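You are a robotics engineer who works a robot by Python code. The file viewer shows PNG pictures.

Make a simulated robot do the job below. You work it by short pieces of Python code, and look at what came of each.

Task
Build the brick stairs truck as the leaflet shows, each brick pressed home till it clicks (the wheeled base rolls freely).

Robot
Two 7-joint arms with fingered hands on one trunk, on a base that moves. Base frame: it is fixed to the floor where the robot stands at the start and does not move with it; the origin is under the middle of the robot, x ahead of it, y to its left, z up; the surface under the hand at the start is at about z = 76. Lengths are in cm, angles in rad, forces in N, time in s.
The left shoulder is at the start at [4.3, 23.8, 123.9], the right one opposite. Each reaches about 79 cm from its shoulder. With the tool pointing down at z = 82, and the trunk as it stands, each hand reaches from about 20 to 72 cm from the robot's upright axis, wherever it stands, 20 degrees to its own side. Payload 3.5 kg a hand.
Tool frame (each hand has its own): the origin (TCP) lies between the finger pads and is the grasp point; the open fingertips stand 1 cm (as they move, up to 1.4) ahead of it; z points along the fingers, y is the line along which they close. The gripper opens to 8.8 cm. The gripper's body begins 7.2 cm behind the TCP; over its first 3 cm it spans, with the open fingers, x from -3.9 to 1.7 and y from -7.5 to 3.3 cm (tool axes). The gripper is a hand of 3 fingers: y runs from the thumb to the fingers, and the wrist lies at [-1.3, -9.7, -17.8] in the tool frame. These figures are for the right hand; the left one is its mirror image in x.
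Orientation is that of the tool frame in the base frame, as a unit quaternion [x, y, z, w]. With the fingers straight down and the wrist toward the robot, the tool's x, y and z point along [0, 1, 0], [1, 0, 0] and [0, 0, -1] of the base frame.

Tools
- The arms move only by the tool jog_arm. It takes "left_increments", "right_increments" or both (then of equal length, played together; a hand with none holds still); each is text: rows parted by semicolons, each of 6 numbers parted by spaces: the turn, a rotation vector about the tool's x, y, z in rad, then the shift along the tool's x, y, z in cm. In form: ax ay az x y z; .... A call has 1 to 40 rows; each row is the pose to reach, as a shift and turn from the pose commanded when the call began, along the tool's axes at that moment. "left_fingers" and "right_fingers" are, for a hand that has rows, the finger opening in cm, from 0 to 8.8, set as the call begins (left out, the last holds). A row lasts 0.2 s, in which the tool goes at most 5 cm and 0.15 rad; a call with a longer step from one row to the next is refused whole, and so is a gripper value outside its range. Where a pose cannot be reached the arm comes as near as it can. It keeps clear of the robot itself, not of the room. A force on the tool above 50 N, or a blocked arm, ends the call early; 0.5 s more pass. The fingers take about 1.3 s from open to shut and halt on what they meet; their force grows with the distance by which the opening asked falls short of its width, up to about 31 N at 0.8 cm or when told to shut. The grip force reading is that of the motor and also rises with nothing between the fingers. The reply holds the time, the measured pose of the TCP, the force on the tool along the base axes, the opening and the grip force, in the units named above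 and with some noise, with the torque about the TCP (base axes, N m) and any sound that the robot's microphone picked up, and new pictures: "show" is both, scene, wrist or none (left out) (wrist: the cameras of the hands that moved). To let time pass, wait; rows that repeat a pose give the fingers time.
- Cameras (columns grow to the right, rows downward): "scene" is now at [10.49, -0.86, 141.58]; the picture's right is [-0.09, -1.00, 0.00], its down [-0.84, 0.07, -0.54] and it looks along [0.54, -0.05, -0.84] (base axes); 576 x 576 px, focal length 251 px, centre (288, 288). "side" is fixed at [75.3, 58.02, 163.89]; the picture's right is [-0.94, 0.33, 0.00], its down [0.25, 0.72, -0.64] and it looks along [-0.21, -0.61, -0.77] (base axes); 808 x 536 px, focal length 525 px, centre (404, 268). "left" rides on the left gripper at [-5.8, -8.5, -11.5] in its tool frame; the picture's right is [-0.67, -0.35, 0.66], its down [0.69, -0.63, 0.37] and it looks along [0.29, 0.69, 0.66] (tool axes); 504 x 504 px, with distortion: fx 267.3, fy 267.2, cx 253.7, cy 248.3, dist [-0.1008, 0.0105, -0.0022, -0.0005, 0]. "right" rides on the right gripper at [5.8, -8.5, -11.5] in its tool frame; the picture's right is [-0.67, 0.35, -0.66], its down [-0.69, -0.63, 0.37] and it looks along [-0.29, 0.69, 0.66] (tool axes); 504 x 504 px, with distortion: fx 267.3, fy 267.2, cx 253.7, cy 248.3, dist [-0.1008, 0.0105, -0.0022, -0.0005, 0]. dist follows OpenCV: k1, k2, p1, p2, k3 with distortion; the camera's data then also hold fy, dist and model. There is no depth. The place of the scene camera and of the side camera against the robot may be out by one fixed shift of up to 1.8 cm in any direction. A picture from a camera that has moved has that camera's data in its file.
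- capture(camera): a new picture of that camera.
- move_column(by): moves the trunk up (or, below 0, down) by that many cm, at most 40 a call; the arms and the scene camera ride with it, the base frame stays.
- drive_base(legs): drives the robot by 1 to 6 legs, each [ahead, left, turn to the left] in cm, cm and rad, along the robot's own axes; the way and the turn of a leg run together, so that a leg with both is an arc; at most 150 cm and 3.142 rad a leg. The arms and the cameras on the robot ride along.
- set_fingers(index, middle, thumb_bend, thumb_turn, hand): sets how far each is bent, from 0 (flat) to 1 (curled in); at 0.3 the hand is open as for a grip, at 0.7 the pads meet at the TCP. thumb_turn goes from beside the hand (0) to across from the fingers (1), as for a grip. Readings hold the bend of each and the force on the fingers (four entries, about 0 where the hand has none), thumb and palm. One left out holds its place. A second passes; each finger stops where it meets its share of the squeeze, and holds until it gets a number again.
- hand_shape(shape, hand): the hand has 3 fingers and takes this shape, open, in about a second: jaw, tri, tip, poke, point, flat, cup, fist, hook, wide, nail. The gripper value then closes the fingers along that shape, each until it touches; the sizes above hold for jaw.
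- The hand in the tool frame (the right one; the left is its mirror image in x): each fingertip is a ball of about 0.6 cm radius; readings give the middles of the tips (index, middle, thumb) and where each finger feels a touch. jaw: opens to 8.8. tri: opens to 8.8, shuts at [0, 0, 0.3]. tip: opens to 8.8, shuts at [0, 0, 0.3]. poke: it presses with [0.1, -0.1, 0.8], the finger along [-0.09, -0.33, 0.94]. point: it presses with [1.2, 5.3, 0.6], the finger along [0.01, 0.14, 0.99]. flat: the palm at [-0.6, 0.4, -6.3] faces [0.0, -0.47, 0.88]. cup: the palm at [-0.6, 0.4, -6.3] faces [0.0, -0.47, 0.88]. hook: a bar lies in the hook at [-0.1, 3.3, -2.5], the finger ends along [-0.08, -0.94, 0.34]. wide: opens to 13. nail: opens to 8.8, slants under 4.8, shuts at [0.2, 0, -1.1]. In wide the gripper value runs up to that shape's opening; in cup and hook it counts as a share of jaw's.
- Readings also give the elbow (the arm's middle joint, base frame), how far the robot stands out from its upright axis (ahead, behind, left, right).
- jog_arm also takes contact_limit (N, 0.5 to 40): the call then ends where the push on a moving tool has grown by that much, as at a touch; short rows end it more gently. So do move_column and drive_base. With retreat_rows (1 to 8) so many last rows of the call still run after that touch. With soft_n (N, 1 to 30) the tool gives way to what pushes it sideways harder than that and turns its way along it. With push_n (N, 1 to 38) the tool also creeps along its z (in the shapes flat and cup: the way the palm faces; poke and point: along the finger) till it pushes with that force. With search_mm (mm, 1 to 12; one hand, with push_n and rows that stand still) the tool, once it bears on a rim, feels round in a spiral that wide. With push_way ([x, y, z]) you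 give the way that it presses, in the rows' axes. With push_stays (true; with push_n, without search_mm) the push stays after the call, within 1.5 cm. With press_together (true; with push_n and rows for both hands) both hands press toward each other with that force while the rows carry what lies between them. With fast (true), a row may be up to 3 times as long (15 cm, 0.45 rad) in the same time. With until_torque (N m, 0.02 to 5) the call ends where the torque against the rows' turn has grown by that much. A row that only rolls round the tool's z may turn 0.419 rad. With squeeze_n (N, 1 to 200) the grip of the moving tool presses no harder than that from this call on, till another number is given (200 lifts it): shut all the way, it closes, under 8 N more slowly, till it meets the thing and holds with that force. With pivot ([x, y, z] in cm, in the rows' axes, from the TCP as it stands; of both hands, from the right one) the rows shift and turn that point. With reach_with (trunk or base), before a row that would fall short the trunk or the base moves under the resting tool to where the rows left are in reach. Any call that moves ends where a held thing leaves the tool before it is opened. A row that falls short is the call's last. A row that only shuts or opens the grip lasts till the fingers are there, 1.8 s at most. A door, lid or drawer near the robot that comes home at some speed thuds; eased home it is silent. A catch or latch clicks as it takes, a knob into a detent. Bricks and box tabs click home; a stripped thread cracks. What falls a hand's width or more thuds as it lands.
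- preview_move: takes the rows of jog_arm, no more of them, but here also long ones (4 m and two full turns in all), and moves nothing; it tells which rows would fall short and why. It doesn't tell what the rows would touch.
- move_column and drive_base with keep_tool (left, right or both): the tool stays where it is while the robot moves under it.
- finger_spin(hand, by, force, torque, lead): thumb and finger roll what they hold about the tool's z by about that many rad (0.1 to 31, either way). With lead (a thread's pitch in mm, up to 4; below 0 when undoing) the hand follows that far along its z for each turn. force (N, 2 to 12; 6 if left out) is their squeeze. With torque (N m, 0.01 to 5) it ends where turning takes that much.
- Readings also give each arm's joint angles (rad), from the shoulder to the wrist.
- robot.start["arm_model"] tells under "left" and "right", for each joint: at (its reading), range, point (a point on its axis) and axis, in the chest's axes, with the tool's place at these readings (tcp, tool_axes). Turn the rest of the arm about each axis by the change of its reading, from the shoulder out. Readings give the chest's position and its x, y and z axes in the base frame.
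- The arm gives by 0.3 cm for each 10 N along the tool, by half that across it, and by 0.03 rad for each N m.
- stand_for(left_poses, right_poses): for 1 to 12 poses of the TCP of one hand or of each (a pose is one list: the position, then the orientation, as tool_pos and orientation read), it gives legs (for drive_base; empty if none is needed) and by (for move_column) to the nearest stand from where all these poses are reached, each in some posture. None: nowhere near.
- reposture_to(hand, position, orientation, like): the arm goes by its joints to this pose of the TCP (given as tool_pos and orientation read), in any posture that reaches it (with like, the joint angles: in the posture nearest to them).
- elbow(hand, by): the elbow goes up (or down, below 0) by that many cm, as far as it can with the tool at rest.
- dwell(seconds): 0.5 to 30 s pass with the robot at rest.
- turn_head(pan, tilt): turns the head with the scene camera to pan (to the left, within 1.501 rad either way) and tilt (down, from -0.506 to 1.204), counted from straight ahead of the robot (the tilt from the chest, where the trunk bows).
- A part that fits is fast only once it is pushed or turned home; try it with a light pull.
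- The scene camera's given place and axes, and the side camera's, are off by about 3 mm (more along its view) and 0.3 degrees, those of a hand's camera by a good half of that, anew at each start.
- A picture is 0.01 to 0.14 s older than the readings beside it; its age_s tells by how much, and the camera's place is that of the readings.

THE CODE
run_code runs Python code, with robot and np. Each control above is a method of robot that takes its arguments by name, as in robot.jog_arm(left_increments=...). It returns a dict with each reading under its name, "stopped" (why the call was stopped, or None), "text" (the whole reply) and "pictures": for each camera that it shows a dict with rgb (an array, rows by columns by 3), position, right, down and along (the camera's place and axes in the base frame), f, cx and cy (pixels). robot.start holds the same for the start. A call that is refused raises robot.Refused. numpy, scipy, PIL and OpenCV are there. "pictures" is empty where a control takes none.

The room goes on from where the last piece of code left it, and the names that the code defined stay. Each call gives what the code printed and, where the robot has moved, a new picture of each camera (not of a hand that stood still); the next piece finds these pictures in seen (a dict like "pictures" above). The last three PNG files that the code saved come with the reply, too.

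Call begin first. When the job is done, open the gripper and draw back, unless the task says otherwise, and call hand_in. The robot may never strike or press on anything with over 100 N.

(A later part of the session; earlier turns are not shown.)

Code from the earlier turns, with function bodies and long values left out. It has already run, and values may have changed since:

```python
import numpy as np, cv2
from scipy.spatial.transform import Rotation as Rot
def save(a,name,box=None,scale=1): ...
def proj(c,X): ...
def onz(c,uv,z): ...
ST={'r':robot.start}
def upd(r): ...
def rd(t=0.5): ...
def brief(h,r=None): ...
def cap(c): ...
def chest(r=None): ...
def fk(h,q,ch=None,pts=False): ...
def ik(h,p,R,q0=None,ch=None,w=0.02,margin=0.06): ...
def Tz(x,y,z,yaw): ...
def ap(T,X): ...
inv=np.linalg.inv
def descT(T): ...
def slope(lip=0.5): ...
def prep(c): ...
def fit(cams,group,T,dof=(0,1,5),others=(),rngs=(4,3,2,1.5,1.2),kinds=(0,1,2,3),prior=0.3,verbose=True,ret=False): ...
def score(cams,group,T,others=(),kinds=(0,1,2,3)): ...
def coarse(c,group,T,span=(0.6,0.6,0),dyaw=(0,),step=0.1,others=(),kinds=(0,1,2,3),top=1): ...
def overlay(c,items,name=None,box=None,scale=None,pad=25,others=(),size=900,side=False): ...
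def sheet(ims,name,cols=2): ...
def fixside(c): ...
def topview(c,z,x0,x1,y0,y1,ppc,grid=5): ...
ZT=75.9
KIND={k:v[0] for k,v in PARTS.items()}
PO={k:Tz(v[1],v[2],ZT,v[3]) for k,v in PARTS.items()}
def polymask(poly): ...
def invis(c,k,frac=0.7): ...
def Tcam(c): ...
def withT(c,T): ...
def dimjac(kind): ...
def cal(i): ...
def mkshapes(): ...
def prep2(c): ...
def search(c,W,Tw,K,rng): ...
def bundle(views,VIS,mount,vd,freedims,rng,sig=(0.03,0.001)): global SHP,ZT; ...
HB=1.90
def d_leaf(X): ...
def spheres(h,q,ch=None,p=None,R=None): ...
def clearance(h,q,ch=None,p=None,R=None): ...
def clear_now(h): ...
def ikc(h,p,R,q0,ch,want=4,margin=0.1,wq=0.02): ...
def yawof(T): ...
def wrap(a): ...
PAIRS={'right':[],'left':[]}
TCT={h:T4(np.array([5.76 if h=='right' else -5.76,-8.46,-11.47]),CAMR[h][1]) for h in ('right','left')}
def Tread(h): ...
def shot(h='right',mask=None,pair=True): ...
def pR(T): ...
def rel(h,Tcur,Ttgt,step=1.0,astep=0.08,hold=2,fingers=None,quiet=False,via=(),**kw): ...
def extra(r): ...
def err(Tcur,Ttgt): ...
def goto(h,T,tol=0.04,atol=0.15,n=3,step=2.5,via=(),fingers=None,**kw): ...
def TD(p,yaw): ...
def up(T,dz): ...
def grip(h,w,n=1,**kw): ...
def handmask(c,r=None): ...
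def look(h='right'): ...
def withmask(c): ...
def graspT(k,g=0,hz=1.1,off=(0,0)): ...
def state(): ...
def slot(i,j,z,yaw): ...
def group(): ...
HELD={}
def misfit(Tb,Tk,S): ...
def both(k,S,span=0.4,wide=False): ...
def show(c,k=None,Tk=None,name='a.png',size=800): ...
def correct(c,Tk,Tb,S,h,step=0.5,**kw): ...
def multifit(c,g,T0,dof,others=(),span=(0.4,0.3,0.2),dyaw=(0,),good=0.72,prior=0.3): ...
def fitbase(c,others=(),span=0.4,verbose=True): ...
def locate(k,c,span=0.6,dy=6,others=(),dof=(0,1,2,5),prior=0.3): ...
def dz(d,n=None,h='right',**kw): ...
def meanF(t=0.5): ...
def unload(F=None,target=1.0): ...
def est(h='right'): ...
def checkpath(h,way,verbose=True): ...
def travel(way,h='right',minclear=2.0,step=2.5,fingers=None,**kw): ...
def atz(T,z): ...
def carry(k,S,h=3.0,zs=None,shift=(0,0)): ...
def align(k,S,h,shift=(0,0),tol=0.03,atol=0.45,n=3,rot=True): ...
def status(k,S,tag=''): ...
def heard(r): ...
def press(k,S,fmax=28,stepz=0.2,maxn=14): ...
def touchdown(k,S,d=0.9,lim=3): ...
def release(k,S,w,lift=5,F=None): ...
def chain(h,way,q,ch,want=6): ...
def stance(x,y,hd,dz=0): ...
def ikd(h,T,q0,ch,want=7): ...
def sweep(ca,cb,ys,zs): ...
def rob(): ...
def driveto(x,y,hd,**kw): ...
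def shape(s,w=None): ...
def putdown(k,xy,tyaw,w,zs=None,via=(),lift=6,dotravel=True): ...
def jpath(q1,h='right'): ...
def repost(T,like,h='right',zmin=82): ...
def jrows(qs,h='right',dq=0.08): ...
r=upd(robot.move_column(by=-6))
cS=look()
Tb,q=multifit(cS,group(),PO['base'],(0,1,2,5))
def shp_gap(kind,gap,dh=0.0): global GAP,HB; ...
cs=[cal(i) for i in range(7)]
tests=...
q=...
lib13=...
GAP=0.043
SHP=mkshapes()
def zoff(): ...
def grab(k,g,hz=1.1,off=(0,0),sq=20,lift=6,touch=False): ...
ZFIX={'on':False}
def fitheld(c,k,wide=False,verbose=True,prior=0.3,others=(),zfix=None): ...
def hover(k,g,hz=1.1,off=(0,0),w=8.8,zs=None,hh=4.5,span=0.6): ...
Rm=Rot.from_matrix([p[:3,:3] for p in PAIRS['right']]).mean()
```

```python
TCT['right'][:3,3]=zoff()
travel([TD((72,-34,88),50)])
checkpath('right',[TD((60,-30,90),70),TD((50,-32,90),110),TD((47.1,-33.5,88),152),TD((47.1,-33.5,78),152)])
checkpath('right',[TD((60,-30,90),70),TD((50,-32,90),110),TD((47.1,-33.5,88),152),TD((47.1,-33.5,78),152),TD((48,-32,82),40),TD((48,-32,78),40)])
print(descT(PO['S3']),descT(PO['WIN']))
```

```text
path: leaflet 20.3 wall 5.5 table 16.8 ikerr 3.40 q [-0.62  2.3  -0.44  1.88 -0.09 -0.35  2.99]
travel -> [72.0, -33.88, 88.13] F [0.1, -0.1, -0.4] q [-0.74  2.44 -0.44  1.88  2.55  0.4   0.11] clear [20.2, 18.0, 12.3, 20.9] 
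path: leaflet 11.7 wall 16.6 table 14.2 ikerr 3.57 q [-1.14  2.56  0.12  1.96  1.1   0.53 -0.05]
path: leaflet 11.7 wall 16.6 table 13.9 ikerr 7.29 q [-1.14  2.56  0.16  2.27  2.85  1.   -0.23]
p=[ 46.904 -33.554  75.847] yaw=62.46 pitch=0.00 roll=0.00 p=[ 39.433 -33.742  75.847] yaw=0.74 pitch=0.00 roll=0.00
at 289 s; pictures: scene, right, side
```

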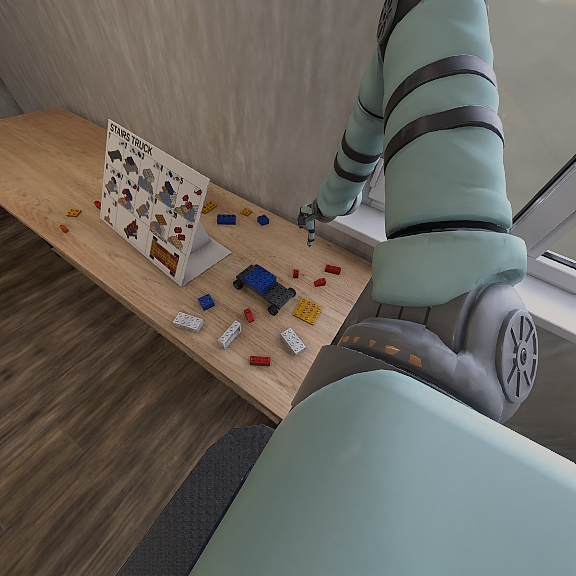

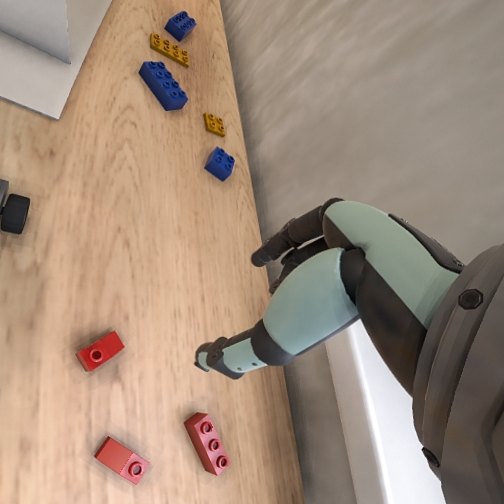

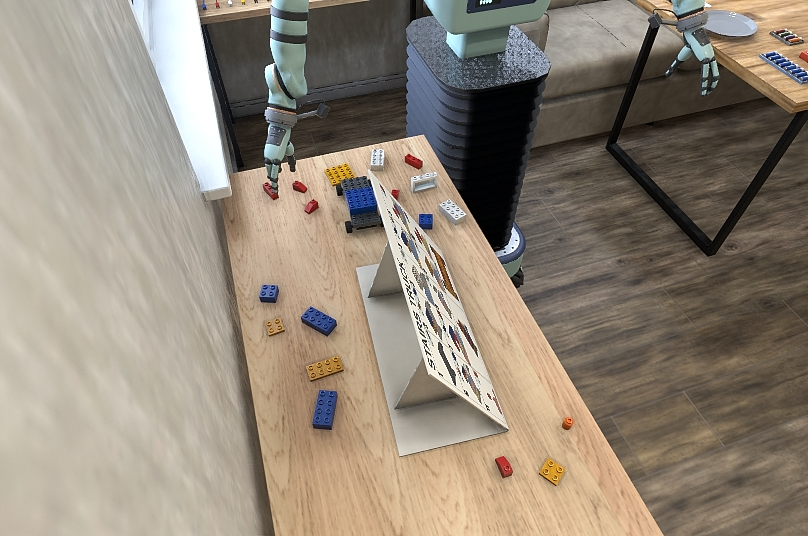

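```python
def bestq(T,like,h='right',w=0.3):
    p,R=pR(T); q,e=ik(h,p,R,like,w=w); q,e=ik(h,p,R,q,w=0.01); return q,e
T_=TD((66,-28,92),70); q,e=bestq(T_,[0.2,1.3,-0.3,1.7,1.4,-1.0,0.8]); print(q,e,fk('right',q,pts=True)[2][3])
try: repost(T_,q)
except robot.Refused as e: print(e)
```

```text
[-0.36   1.289  0.405  1.913  1.343 -1.194  0.886] 3.863921680098371e-09 [ 64.458 -66.264 110.045]
target q [-0.36  1.29  0.41  1.91  1.34 -1.19  0.89] e 0.00
joint path: leaflet 11.4 wall 12.3 min tcp z 85.7 range [ 57.4 -34.2  85.7] [ 72.  -27.9  92. ]
[65.86, -28.08, 92.12] [-0.405, 1.314, 0.433, 1.929, 1.353, -1.169, 0.899] None []
at 291 s; pictures: scene, right, side
```

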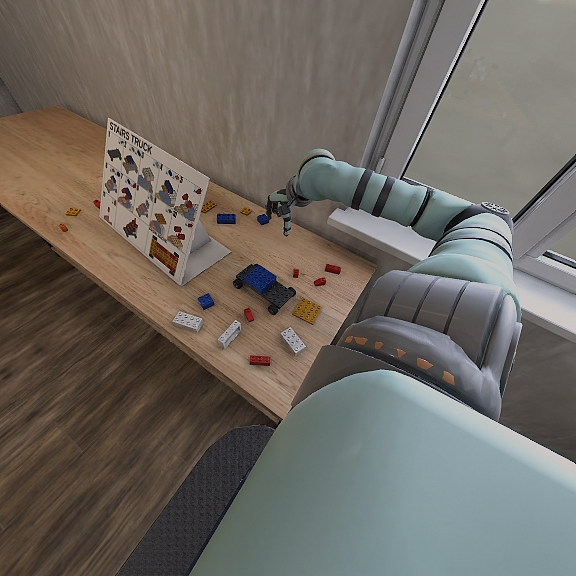

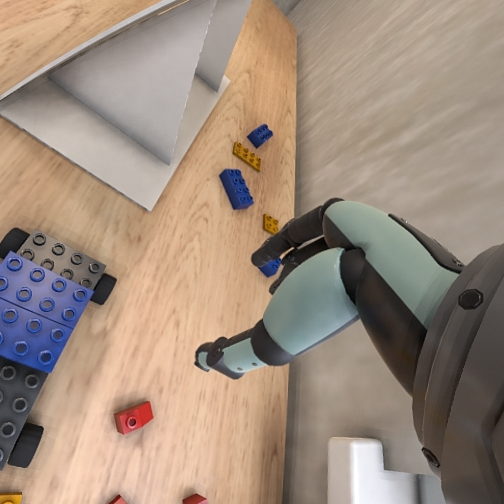

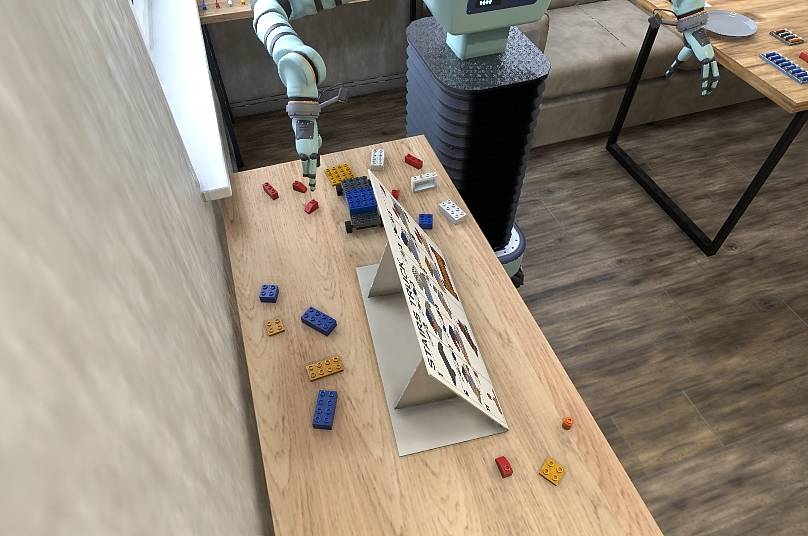

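```python
driveto(11.3,-77,90)
checkpath('right',[TD((56,-35,90),100),TD((47.1,-33.5,88),152),TD((47.1,-33.5,78),152)])
checkpath('right',[TD((56,-35,90),100),TD((47.1,-33.5,88),152),TD((47.1,-33.5,78),152),TD((48,-32,82),50),TD((48,-32,78),50)])
```

```text
robot [11.34, -77.03, 1.569] R [65.88, -39.18, 92.21] L [-22.81, -36.97, 97.03] None []
path: leaflet 15.5 wall 18.3 table 10.5 ikerr 0.00 q [ 0.28  1.02 -0.3   1.54  1.93 -1.25 -0.7 ]
path: leaflet 13.7 wall 18.3 table 10.1 ikerr 0.00 q [ 0.17  0.32  0.06  1.89  0.44 -1.76  1.28]
at 293 s; pictures: scene, right, left, side
```

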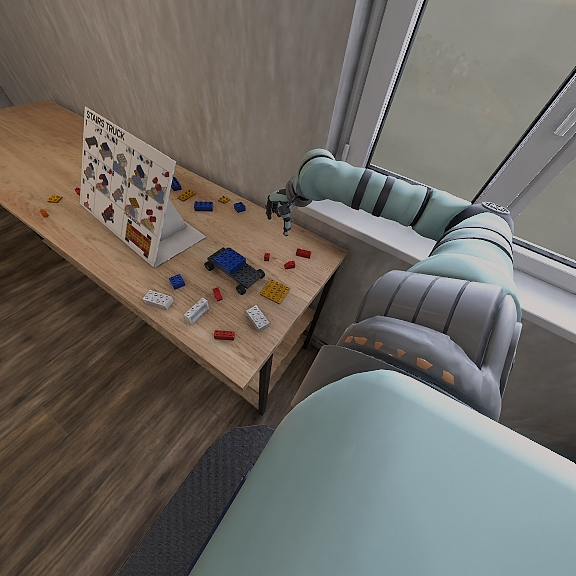

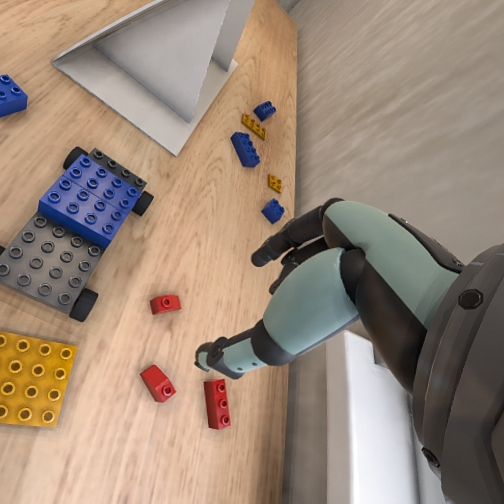

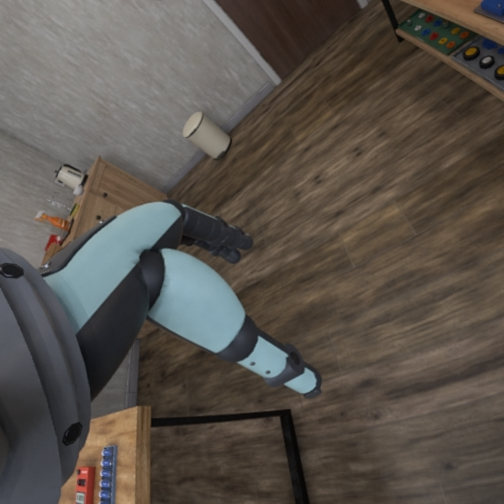

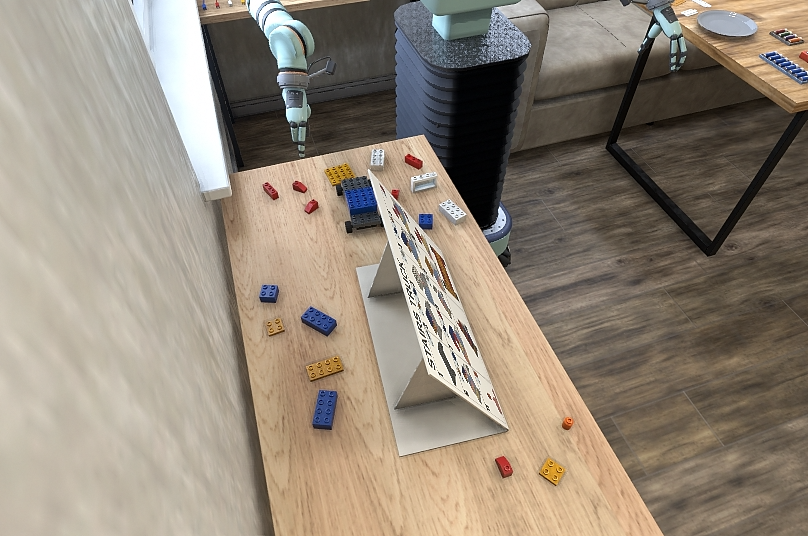

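```python
travel([TD((56,-35,90),100),TD((47.1,-33.5,88),150)],fingers=3.0)
c=hover('S3',90,hz=1.5,off=(-0.2,0),w=3.0,zs=87.5,hh=5)
s=fixside(cap('side')); save(s['rgb'],'a.png',(340,120,470,230),7)
```

```text
path: leaflet 15.5 wall 18.3 table 20.5 ikerr 0.00 q [ 0.28  1.19 -0.18  1.74  2.04 -1.36 -0.44]
travel -> [47.02, -33.11, 87.8] F [-0.2, 0.5, -0.7] q [ 0.28  1.19 -0.17  1.76  2.03 -1.36 -0.42] clear [16.5, 13.0, 20.5, 20.5] 
path: leaflet 16.5 wall 20.7 table 15.2 ikerr 0.00 q [ 0.27  1.08 -0.22  1.66  1.97 -1.35 -0.57]
travel -> [46.88, -33.36, 82.6] F [0.2, -0.4, 0.1] q [ 0.26  1.09 -0.22  1.68  1.97 -1.34 -0.56] clear [16.5, 13.0, 21.9, 15.4] 
S3 p=[ 46.768 -33.505  75.847] yaw=62.26 pitch=0.00 roll=0.00 q 0.89 moved [-0.136  0.049  0.   ] -0.20
at 298 s; pictures: scene, right, left, side, h.png, a.png
```

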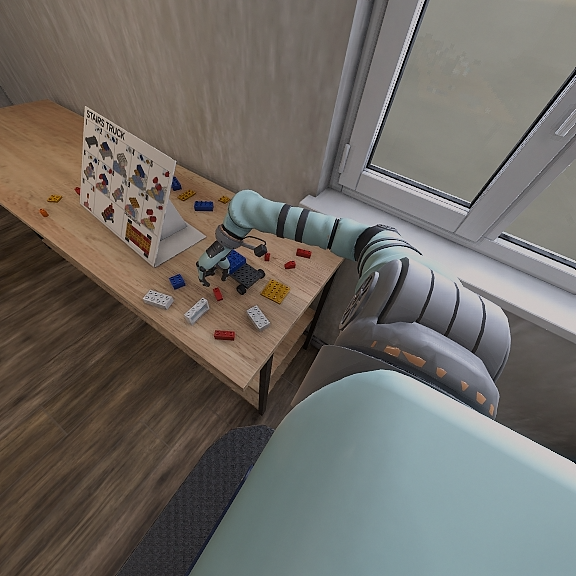

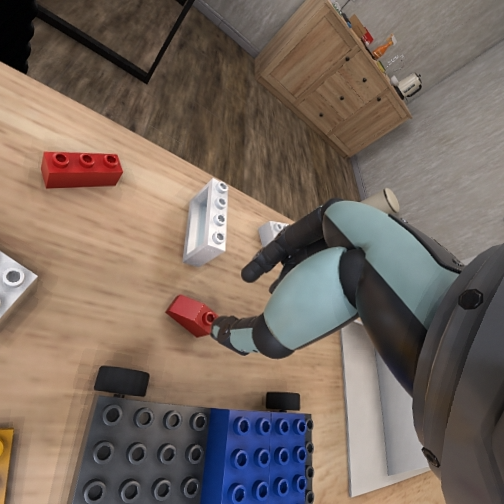

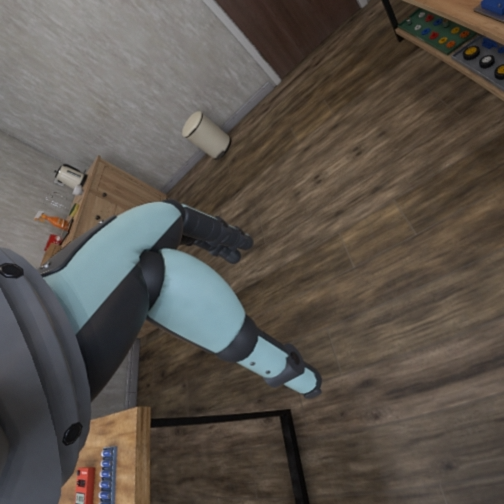

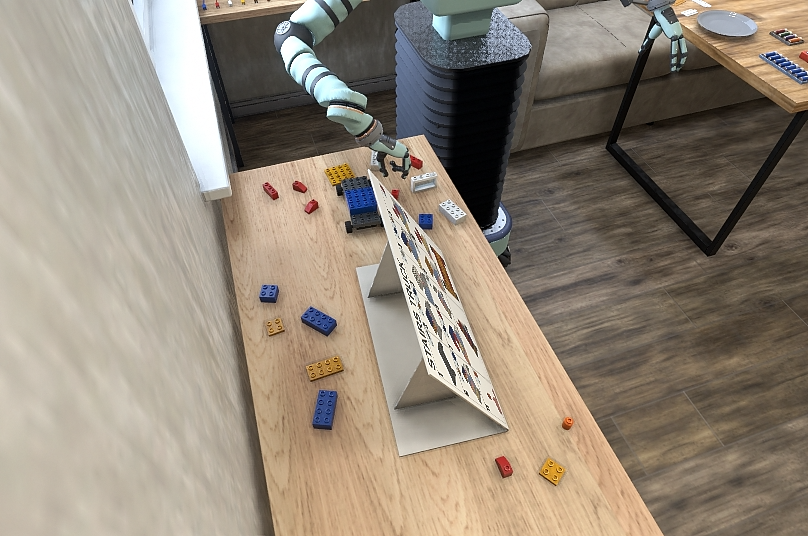

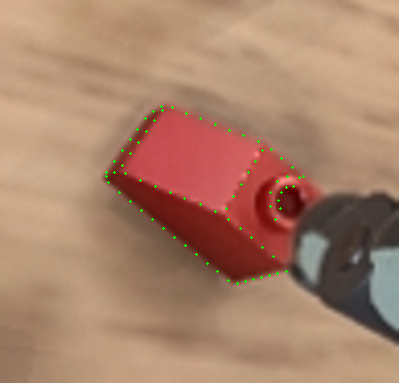

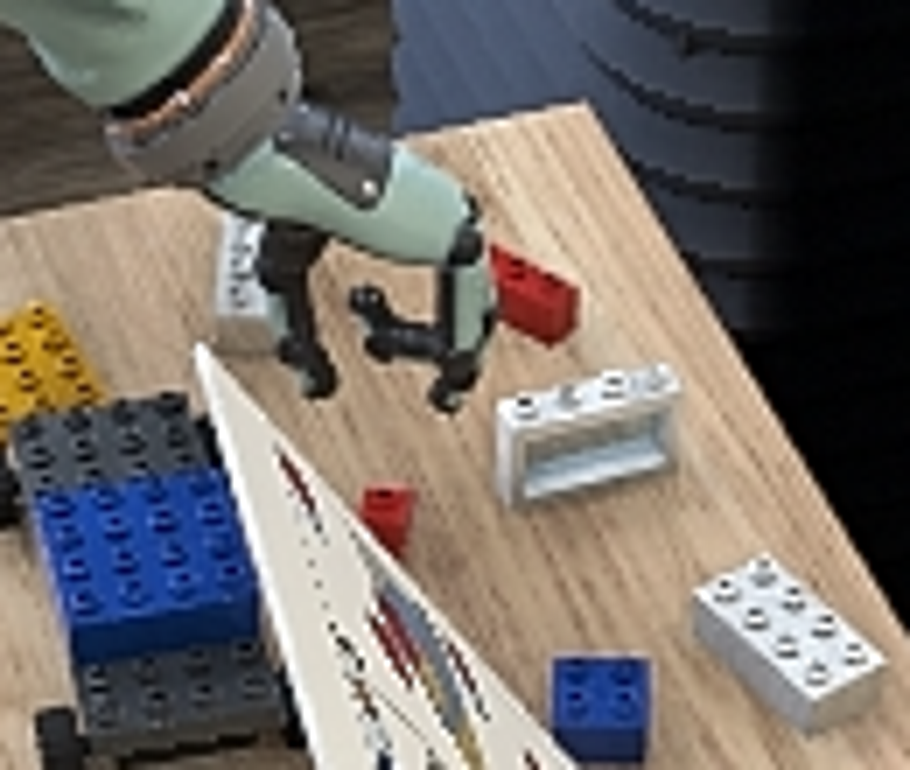

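```python
grab('S3',90,hz=1.4,off=(-0.2,0),sq=10,lift=6)
putdown('S3',(47,-29.5),50,3.2,via=[TD((47,-32,84),100)],zs=84)
```

```text
S3 p=[ 46.768 -33.505  75.847] yaw=62.26 pitch=0.00 roll=0.00 q 0.87 moved [0. 0. 0.] -0.00
S3 p=[ 46.802 -33.402  75.847] yaw=62.03 pitch=0.00 roll=0.00 q 0.78 moved [0.034 0.102 0.   ] -0.23
S3 p=[ 46.834 -33.497  75.847] yaw=62.11 pitch=0.00 roll=0.00 q 0.70 moved [ 0.031 -0.095  0.   ] 0.07
z samples [77.45 77.45 77.66 77.62 77.56 77.74] tcp above table 1.73 off (array([-0.188,  0.223,  0.016]), array([-0.241, -0.11 ,  0.328]))
grip 1.24 [9.1, 0.0, 0.0, 0.0, 9.2, 0.1] [[0.06, 0.56, 0.29], None, [-0.05, -0.87, 0.27]] [0.1, 0.31, -0.1]
S3 p=[ 47.251 -33.694  75.847] yaw=63.24 pitch=0.00 roll=0.00 q 0.73 moved [ 0.417 -0.197  0.   ] 1.13
  in tool [ 0.082 -0.185  1.733]
held S3 in tool [ 0.062 -0.061  1.848] up [-0.017 -0.02  -1.   ] change [ 0.023  0.125 -0.114] [1.38 0.75 0.97] q 0.91
path: leaflet 11.4 wall 21.3 table 9.2 ikerr 0.00 q [ 0.27  0.23  0.11  1.83  0.4  -1.83  1.22]
travel -> [47.15, -29.38, 78.85] F [0.4, -0.6, -0.4] q [ 0.31  0.73 -0.31  1.84  0.75 -1.83  1.74] clear [11.8, 16.0, 29.2, 11.9] 
  >> ["stopped in row 12 (right hand): the force on the tool changed by as much as was asked; the commanded pose now lies on the row's line, as far along as the tool got"]
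  F [0.03, 0.34, 0.81] M [0.01, -0.03, -0.01] fingers [9.2, 0.0, 0.0, 0.1, 9.3, 0.0] 
held S3 in tool [ 0.162 -0.085  1.724] up [-0.029 -0.017 -0.999] change [-0.103 -0.018  0.122] [-0.19  0.69 -1.77] q 0.84
   bottom z 75.79984986837944
S3 p=[ 46.997 -29.482  75.861] yaw=-39.88 pitch=0.00 roll=0.00 q 0.91 moved [-0.021 -0.047  0.014] -0.85
at 318 s; pictures: scene, right, side, h.png
```

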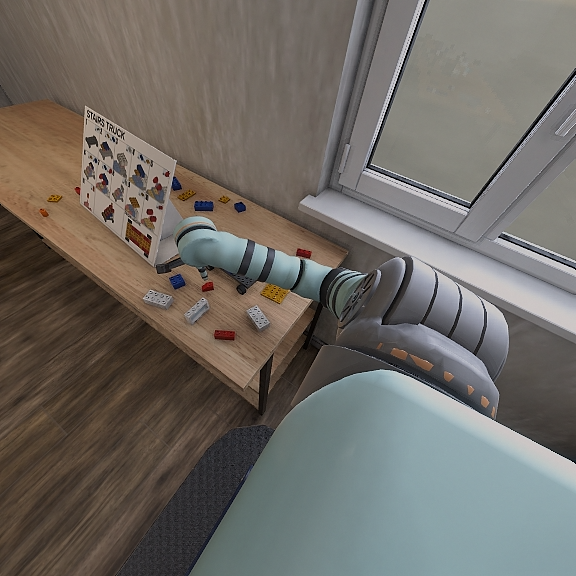

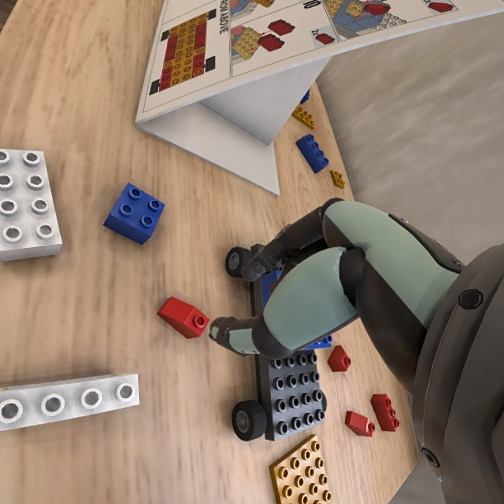

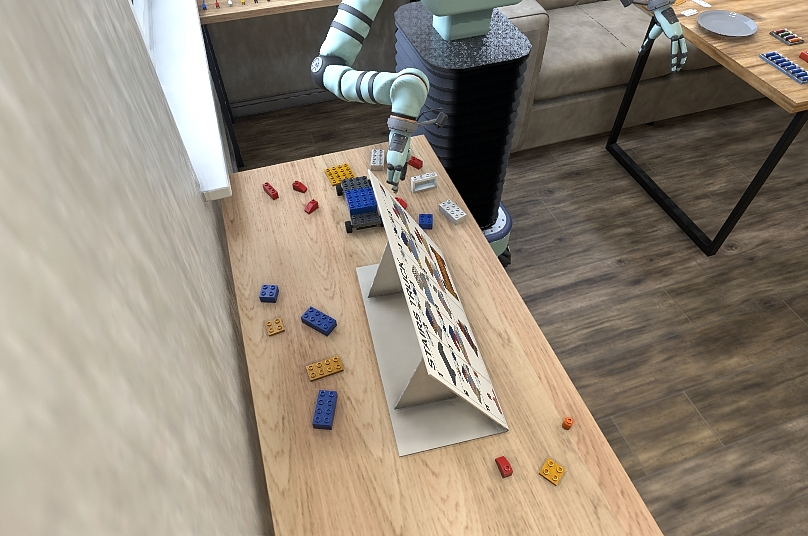

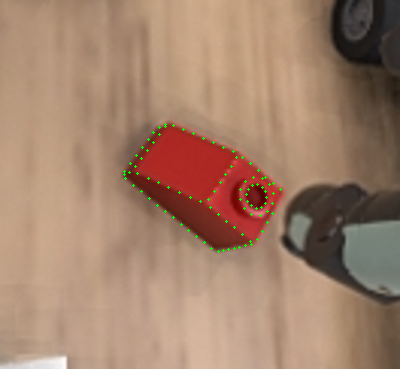

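```python
lib14=r'''
def safedrive(x,y,hd=90,minc=3.0):
    q=ST['r']['right_joint angles']; c,C=chest(); T0=rob(); w=[99,99]
    for t in np.linspace(0,1,20):
        T=Tz(T0[0,3]+(x-T0[0,3])*t,T0[1,3]+(y-T0[1,3])*t,0,yawof(T0)+wrap(hd-yawof(T0))*t)@inv(T0)
        for h in ('right','left'):
            a,b,_=clearance(h,ST['r'][h+'_joint angles'],(ap(T,c),T[:3,:3]@C)); w=[min(w[0],a.min()),min(w[1],b.min())]
    print('drive clear leaflet %.1f wall %.1f'%tuple(w)); assert w[0]>minc and w[1]>2
    return driveto(x,y,hd)
def grab(k,g,hz=1.1,off=(0,0),sq=20,lift=6,touch=False,close=True):
    c=look(); locate(k,c,span=0.3,dy=2,dof=(0,1,5)); G=graspT(k,g,hz,off)
    zs=[]
    def rec(c,d): zs[:]=[z+d for z in zs[-4:]]+[c['tool'][2,3],ST['r']['right_tool_pos'][2]]
    rec(c,0)
    for i,h in enumerate((2.2,0.5,0.0,0.0)):
        zc=np.mean(zs); d=ZT+hz+0.3+h-zc; Tt=atz(G,c['tool'][2,3]+d); dp,da=err(c['tool'],G)
        if i==3 and np.abs(dp[:2]).max()<0.08 and abs(d)<0.06: break
        r=rel('right',c['tool'],Tt,step=0.5,contact_limit=2.5 if touch else 4,quiet=True,via=[atz(G,c['tool'][2,3]+min(0,d)*0.15)])
        if r['stopped']:
            assert touch and i>=2; print('touched'); c=look(); zs[:]=[c['tool'][2,3],ST['r']['right_tool_pos'][2]]; meanF(); break
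        c=look(); rec(c,d)
        e=c['tool'][2,3]-np.mean(zs); c['position']=c['position']-[0,0,e]; c['tool']=up(c['tool'],-e)
        locate(k,c,span=0.3,dy=2,dof=(0,1,5)); G=graspT(k,g,hz,off)
    zin=np.mean(zs)-ZT; print('z samples',np.round(zs,2),'tcp above table %.2f'%zin,'off',err(c['tool'],G))
    ST['zin']=zin
    if close: return shut(k,sq,lift)
def shut(k,sq,lift,**kw):
    zin=ST['zin']
    grip('right',0,squeeze_n=sq,**kw); r=rd(0.5); print('grip',r['right_width'],r['right_finger forces'],r.get('right_touch'),r['right_mean force'],r['right_fingertips'])
    c=look(); e=c['tool'][2,3]-ZT-zin; c['position']=c['position']-[0,0,e]; c['tool']=up(c['tool'],-e)
    locate(k,c,span=0.4,dy=6,dof=(0,1,5)); HELD[k]=inv(c['tool'])@PO[k]; print('  in tool',HELD[k][:3,3])
    if lift:
        dz(-lift,int(np.ceil(lift/0.8))); c=look(); Tk=fitheld(c,k); overlay(c,[(SHP[KIND[k]],Tk)],'h.png',size=450,pad=25,side=True)
    return c
'''
open('lib14.py','w').write(lib14); exec(lib14)
travel([TD((48,-32,90),55),TD((64,-40,90),65),TD((78,-42,87),69)])
shape('tri',5.0)
safedrive(11.8,-48)
hover('BB1',90,w=5.0,zs=86); grab('BB1',90,sq=12,lift=7)
```

```text
path: leaflet 13.7 wall 6.9 table 18.3 ikerr 0.00 q [-0.    0.8   0.78  1.48  1.3  -1.55  0.2 ]
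travel -> [78.05, -42.17, 87.33] F [0.0, 0.5, 0.1] q [-0.18  0.98  0.61  1.5   1.41 -1.32  0.29] clear [32.5, 15.0, 6.9, 20.1] 
drive clear leaflet 10.0 wall 6.7
robot [11.36, -48.15, 1.579] R [78.29, -12.57, 87.26] L [-22.48, -7.65, 97.0] None []
path: leaflet 10.2 wall 3.4 table 14.3 ikerr 0.00 q [-0.09  0.94  0.57  1.24  1.39 -1.18  0.03]
travel -> [81.83, -13.21, 81.81] F [-0.6, 0.2, -0.5] q [-0.09  0.94  0.58  1.25  1.39 -1.19  0.03] clear [15.3, 18.0, 3.2, 14.5] 
BB1 p=[ 81.132 -12.814  75.847] yaw=-22.14 pitch=0.00 roll=0.00 q 0.78 moved [-0.458  0.455  0.   ] -0.83
BB1 p=[ 81.133 -12.814  75.847] yaw=-22.16 pitch=0.00 roll=0.00 q 0.78 moved [0.001 0.    0.   ] -0.02
BB1 p=[ 81.312 -12.771  75.847] yaw=-22.23 pitch=0.00 roll=0.00 q 0.83 moved [0.179 0.042 0.   ] -0.07
BB1 p=[ 81.143 -12.866  75.847] yaw=-22.39 pitch=0.00 roll=0.00 q 0.82 moved [-0.169 -0.094  0.   ] -0.16
BB1 p=[ 81.111 -12.7    75.847] yaw=-22.28 pitch=0.00 roll=0.00 q 0.85 moved [-0.032  0.165  0.   ] 0.11
z samples [77.29 77.32 77.27 77.31 77.39 77.24] tcp above table 1.45 off (array([ 0.048,  0.036, -0.004]), array([-0.265, -0.111, -0.103]))
grip 2.66 [5.9, 5.5, 0.0, 0.1, 11.5, 0.1] [[0.74, 1.35, 0.22], [-0.76, 1.35, 0.23], [0.04, -1.71, 0.17]] [0.27, 0.42, 0.24] [[0.68, 1.86, 0.26], [-0.74, 1.84, 0.3], [0.04, -2.12, 0.14]]
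BB1 p=[ 81.074 -12.824  75.847] yaw=-22.41 pitch=0.00 roll=0.00 q 0.87 moved [-0.036 -0.123  0.   ] -0.13
  in tool [-0.048 -0.084  1.454]
held BB1 in tool [-0.033 -0.044  1.499] up [-0.002 -0.006 -1.   ] change [-0.015  0.04  -0.045] [ 0.56  0.33 -0.57] q 0.96
at 338 s; pictures: scene, right, left, side, h.png
```

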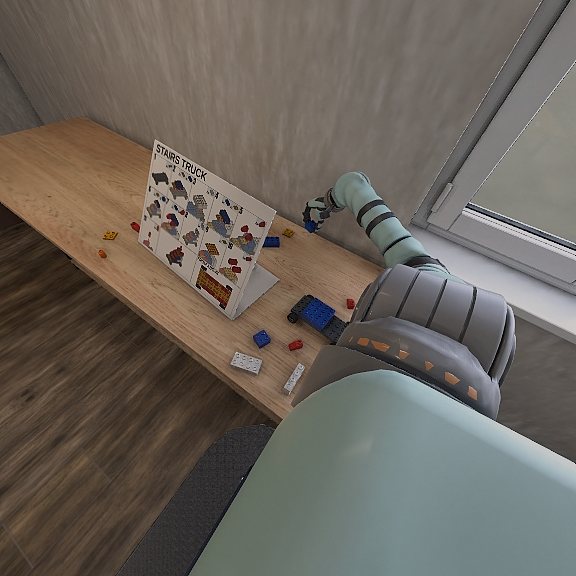

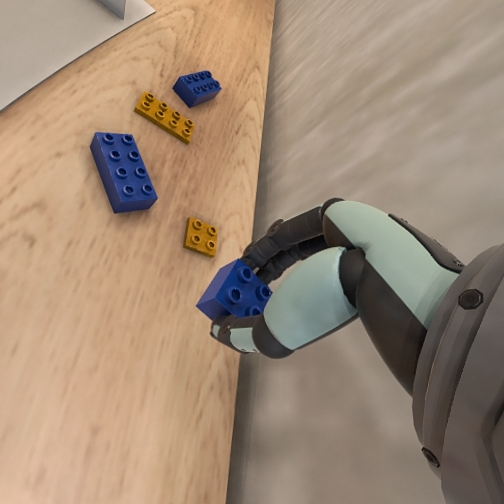

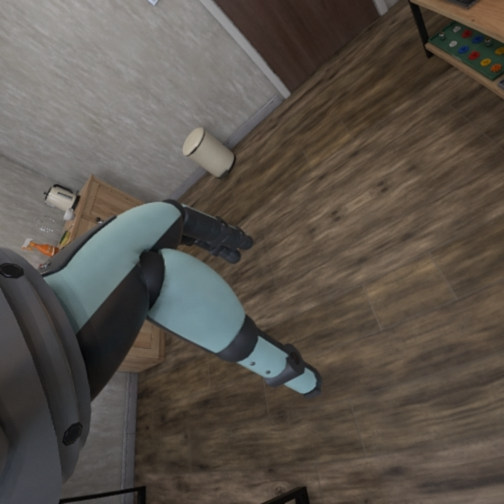

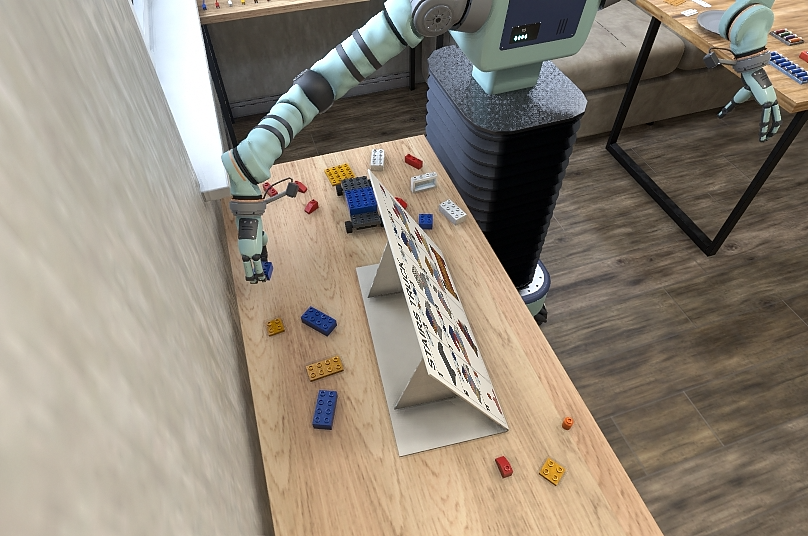

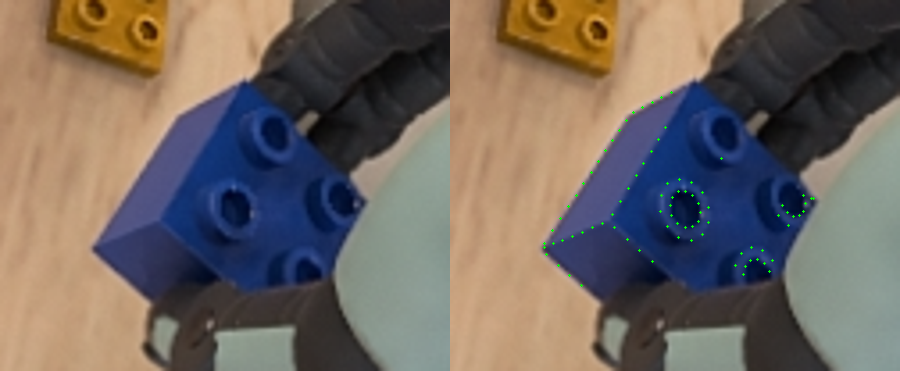

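```python
lib15=r'''
def handmask(c,r=None,fingers=True):
    r=r or c['r']; tips=np.array(r['right_fingertips']); m=np.zeros((504,504),np.uint8)
    uv=proj(c,ap(c['tool'],tips)); I=lambda p:tuple(int(round(v)) for v in p)
    def cap_(a,b,ra,rb):
        for t in np.linspace(0,1,14): cv2.circle(m,I(np.array(a)*(1-t)+np.array(b)*t),int(ra*(1-t)+rb*t),1,-1)
    wv=np.clip((tips[0,1]-tips[2,1]-1.2)/8.8,0,1)
    J=np.array([277,331])+np.clip(wv*3-0.5,0,1)*np.array([-4,11])
    mid=uv[2]*0.6+J*0.4+[0,2]
    cap_(uv[2]+[-1,1],mid,15,17+3*wv); cap_(mid,J,17+3*wv,21); cap_(J+[17,-18],(330,285),31,41)
    if fingers:
        k=uv[0]+(np.array([330,210])-uv[0])*0.35+[-3,-5]
        cap_(uv[0],k,12,16); cap_(k,(332,212),16,17); cap_(uv[1],(330,238),12,17)
    cv2.fillPoly(m,[np.array([(322,200),(330,195),(380,203),(470,260),(504,238),(504,504),(440,504),(408,440),(410,395),(355,322),(320,240)],np.int32)],1)
    return m>0
def nofing(c):
    prep(c); prep2(c); d=dict(c); d['mask']=handmask(c,fingers=False); return d
def fitheld(c,k,wide=False,verbose=True,prior=0.3,others=(),zfix=None):
    c=nofing(c)
    sh=SHP[KIND[k]]; T0=c['tool']@HELD[k]; zfix=ZFIX['on'] if zfix is None else zfix
    T,q=multifit(c,sh,T0,(0,1,3,4,5) if zfix else range(6),others,span=((0.4,0.4,0.3) if wide else (0.2,0.2,0.1))*np.array([1,1,0 if zfix else 1]),dyaw=np.arange(-6,6.1,2) if wide else (0,),prior=prior)
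    H=inv(c['tool'])@T; D=inv(HELD[k])@H
    if verbose: print('held',k,'in tool',H[:3,3],'up',H[:3,2],'change',D[:3,3],np.degrees(Rot.from_matrix(D[:3,:3]).as_rotvec()).round(2),'q %.2f'%q)
    HELD[k]=H; ST['qk']=q; return T
'''
open('lib15.py','w').write(lib15); exec(lib15)
c=look(); fitheld(c,'BB1')
for k_ in ('B2','YPa','YP24','B1'): locate(k_,c,span=1.4,dof=(0,1,5))
overlay(c,[(SHP[KIND[k_]],PO[k_]) for k_ in ('B2','YPa','YP24','B1')],'a.png',size=700)
print('table back edge',onz(c,[(224,490),(235,370),(262,150),(272,50)],ZT))
travel([TD((75,-13,86),65)])
safedrive(11.5,-72)
putdown('BB1',(75,-36),60,5.0)
```

```text
held BB1 in tool [-0.046 -0.02   1.536] up [-0.    -0.005 -1.   ] change [ 0.013  0.025 -0.037] [-0.05 -0.1   0.24] q 0.91
B2 p=[73.213 -2.984 75.847] yaw=-51.44 pitch=0.00 roll=0.00 q 0.83 moved [-0.243  0.182  0.   ] -0.14
YPa p=[81.626 -4.898 75.847] yaw=4.83 pitch=0.00 roll=0.00 q 0.87 moved [-0.365 -0.199  0.   ] 0.03
YP24 p=[74.572  7.196 75.847] yaw=2.22 pitch=0.00 roll=0.00 q 0.83 moved [-0.275 -0.229  0.   ] -0.07
B1 p=[76.384 15.363 75.847] yaw=66.14 pitch=0.00 roll=0.00 q 0.79 moved [-0.302 -0.046  0.   ] -0.22
table back edge [[ 87.462 -24.563  75.847]
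 [ 87.429 -15.801  75.847]
 [ 88.47   14.676  75.847]
 [ 89.13   54.666  75.847]]
path: leaflet 7.2 wall 10.1 table 18.3 ikerr 0.00 q [-0.22  0.92  0.57  1.64  1.28 -1.31  0.48]
travel -> [75.06, -13.01, 86.02] F [-0.4, -0.6, 0.6] q [-0.23  0.92  0.58  1.66  1.27 -1.32  0.5 ] clear [7.2, 18.0, 10.1, 18.4] 
drive clear leaflet 7.0 wall 9.8
robot [11.56, -71.05, 1.557] R [75.64, -37.31, 85.78] L [-21.88, -30.34, 96.79] None []
path: leaflet 24.9 wall 9.4 table 11.2 ikerr 0.00 q [-0.16  0.88  0.39  1.52  1.08 -1.1   0.52]
travel -> [74.93, -35.99, 78.78] F [0.2, 0.4, 0.4] q [-0.14  0.82  0.45  1.53  1.06 -1.16  0.49] clear [26.6, 18.0, 9.9, 11.5] 
Traceback (most recent call last):
  File "code62", line 34, in <module>
    putdown('BB1',(75,-36),60,5.0)
    ~~~~~~~^^^^^^^^^^^^^^^^^^^^^^^
AssertionError: no touch
at 345 s; pictures: scene, right, left, side, a.png
```

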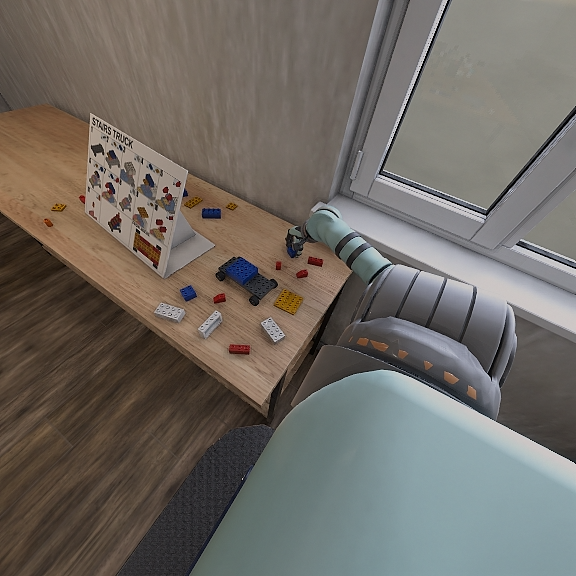

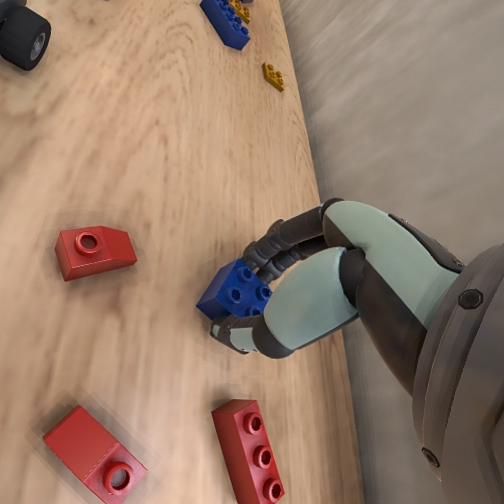

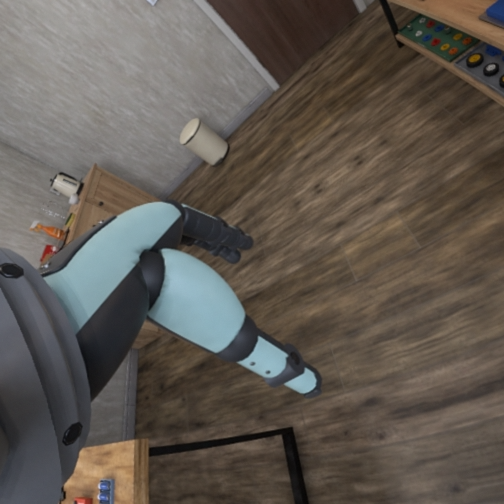

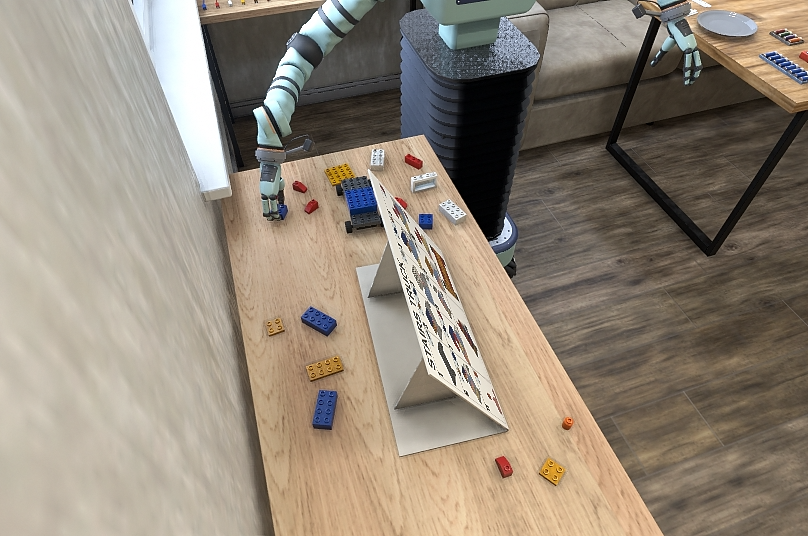

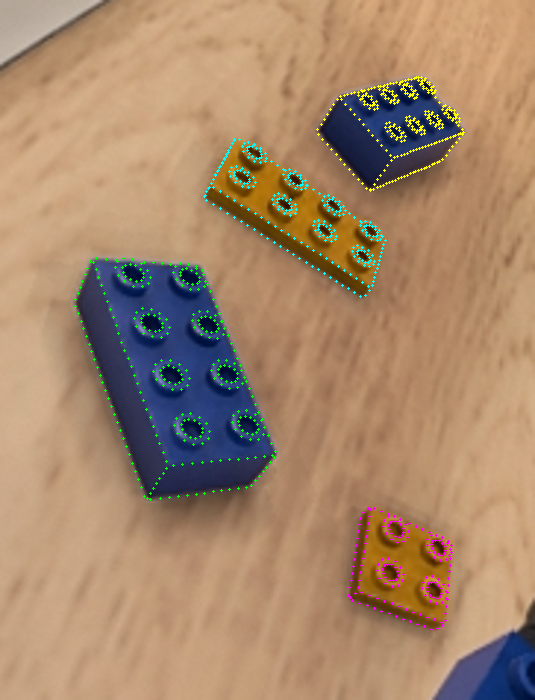

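```python
lib16=r'''
def settle(k,w,lift=6):
    F=meanF()
    for i in range(3):
        if F[2]>0.9: break
        r=dz(0.6,8,contact_limit=2.0); F=meanF()
        if r['stopped']: break
    c=look(); Tk=fitheld(c,k); print('   bottom z',Tk[2,3]); assert Tk[2,3]<ZT+0.3
    PO[k]=Tz(Tk[0,3],Tk[1,3],ZT,yawof(Tk))
    if F[2]>2: dz(-(F[2]-1)/30,1)
    grip('right',w); dz(-lift,int(lift)); c=look(); locate(k,c,span=0.4,dy=4,dof=(0,1,5)); overlay(c,[(SHP[KIND[k]],PO[k])],'h.png',size=400,pad=40)
def putdown(k,xy,tyaw,w,zs=None,via=(),lift=6):
    H=HELD[k]; T=TD((xy[0],xy[1],0),tyaw); Tk=T@H
    yk=yawof(Tk); Tt=Tz(xy[0],xy[1],ZT,yk)@inv(H); T0=est(); zs=zs or max(T0[2,3],Tt[2,3]+5)
    travel([atz(T0,zs)]+list(via)+[atz(Tt,zs),up(Tt,1.0)])
    r=dz(1.9,16,contact_limit=2.0)
    settle(k,w,lift)
'''
open('lib16.py','w').write(lib16); exec(lib16)
brief('right'); settle('BB1',5.0)
```

```text
right t 345.3 pos [75.0, -36.11, 77.15] z [ 0.001  0.002 -1.   ] y [0.5   0.866 0.002] F [0.0, 0.1, 0.1] M [0.03, -0.03, -0.01] w 2.66 gf 12.3 stop None {}
  F [0.22, -0.51, 1.71] M [-0.01, -0.03, 0.0] fingers [6.1, 5.5, 0.1, 0.0, 11.8, 0.0] 
held BB1 in tool [-0.039 -0.045  1.503] up [-0.005 -0.007 -1.   ] change [-0.006 -0.025  0.033] [ 0.1   0.24 -0.18] q 0.88
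   bottom z 75.7804519748379
BB1 p=[ 74.751 -36.303  75.847] yaw=-30.67 pitch=0.00 roll=0.00 q 0.88 moved [-0.081 -0.174  0.   ] 0.11
at 349 s; pictures: scene, right, side, h.png
```

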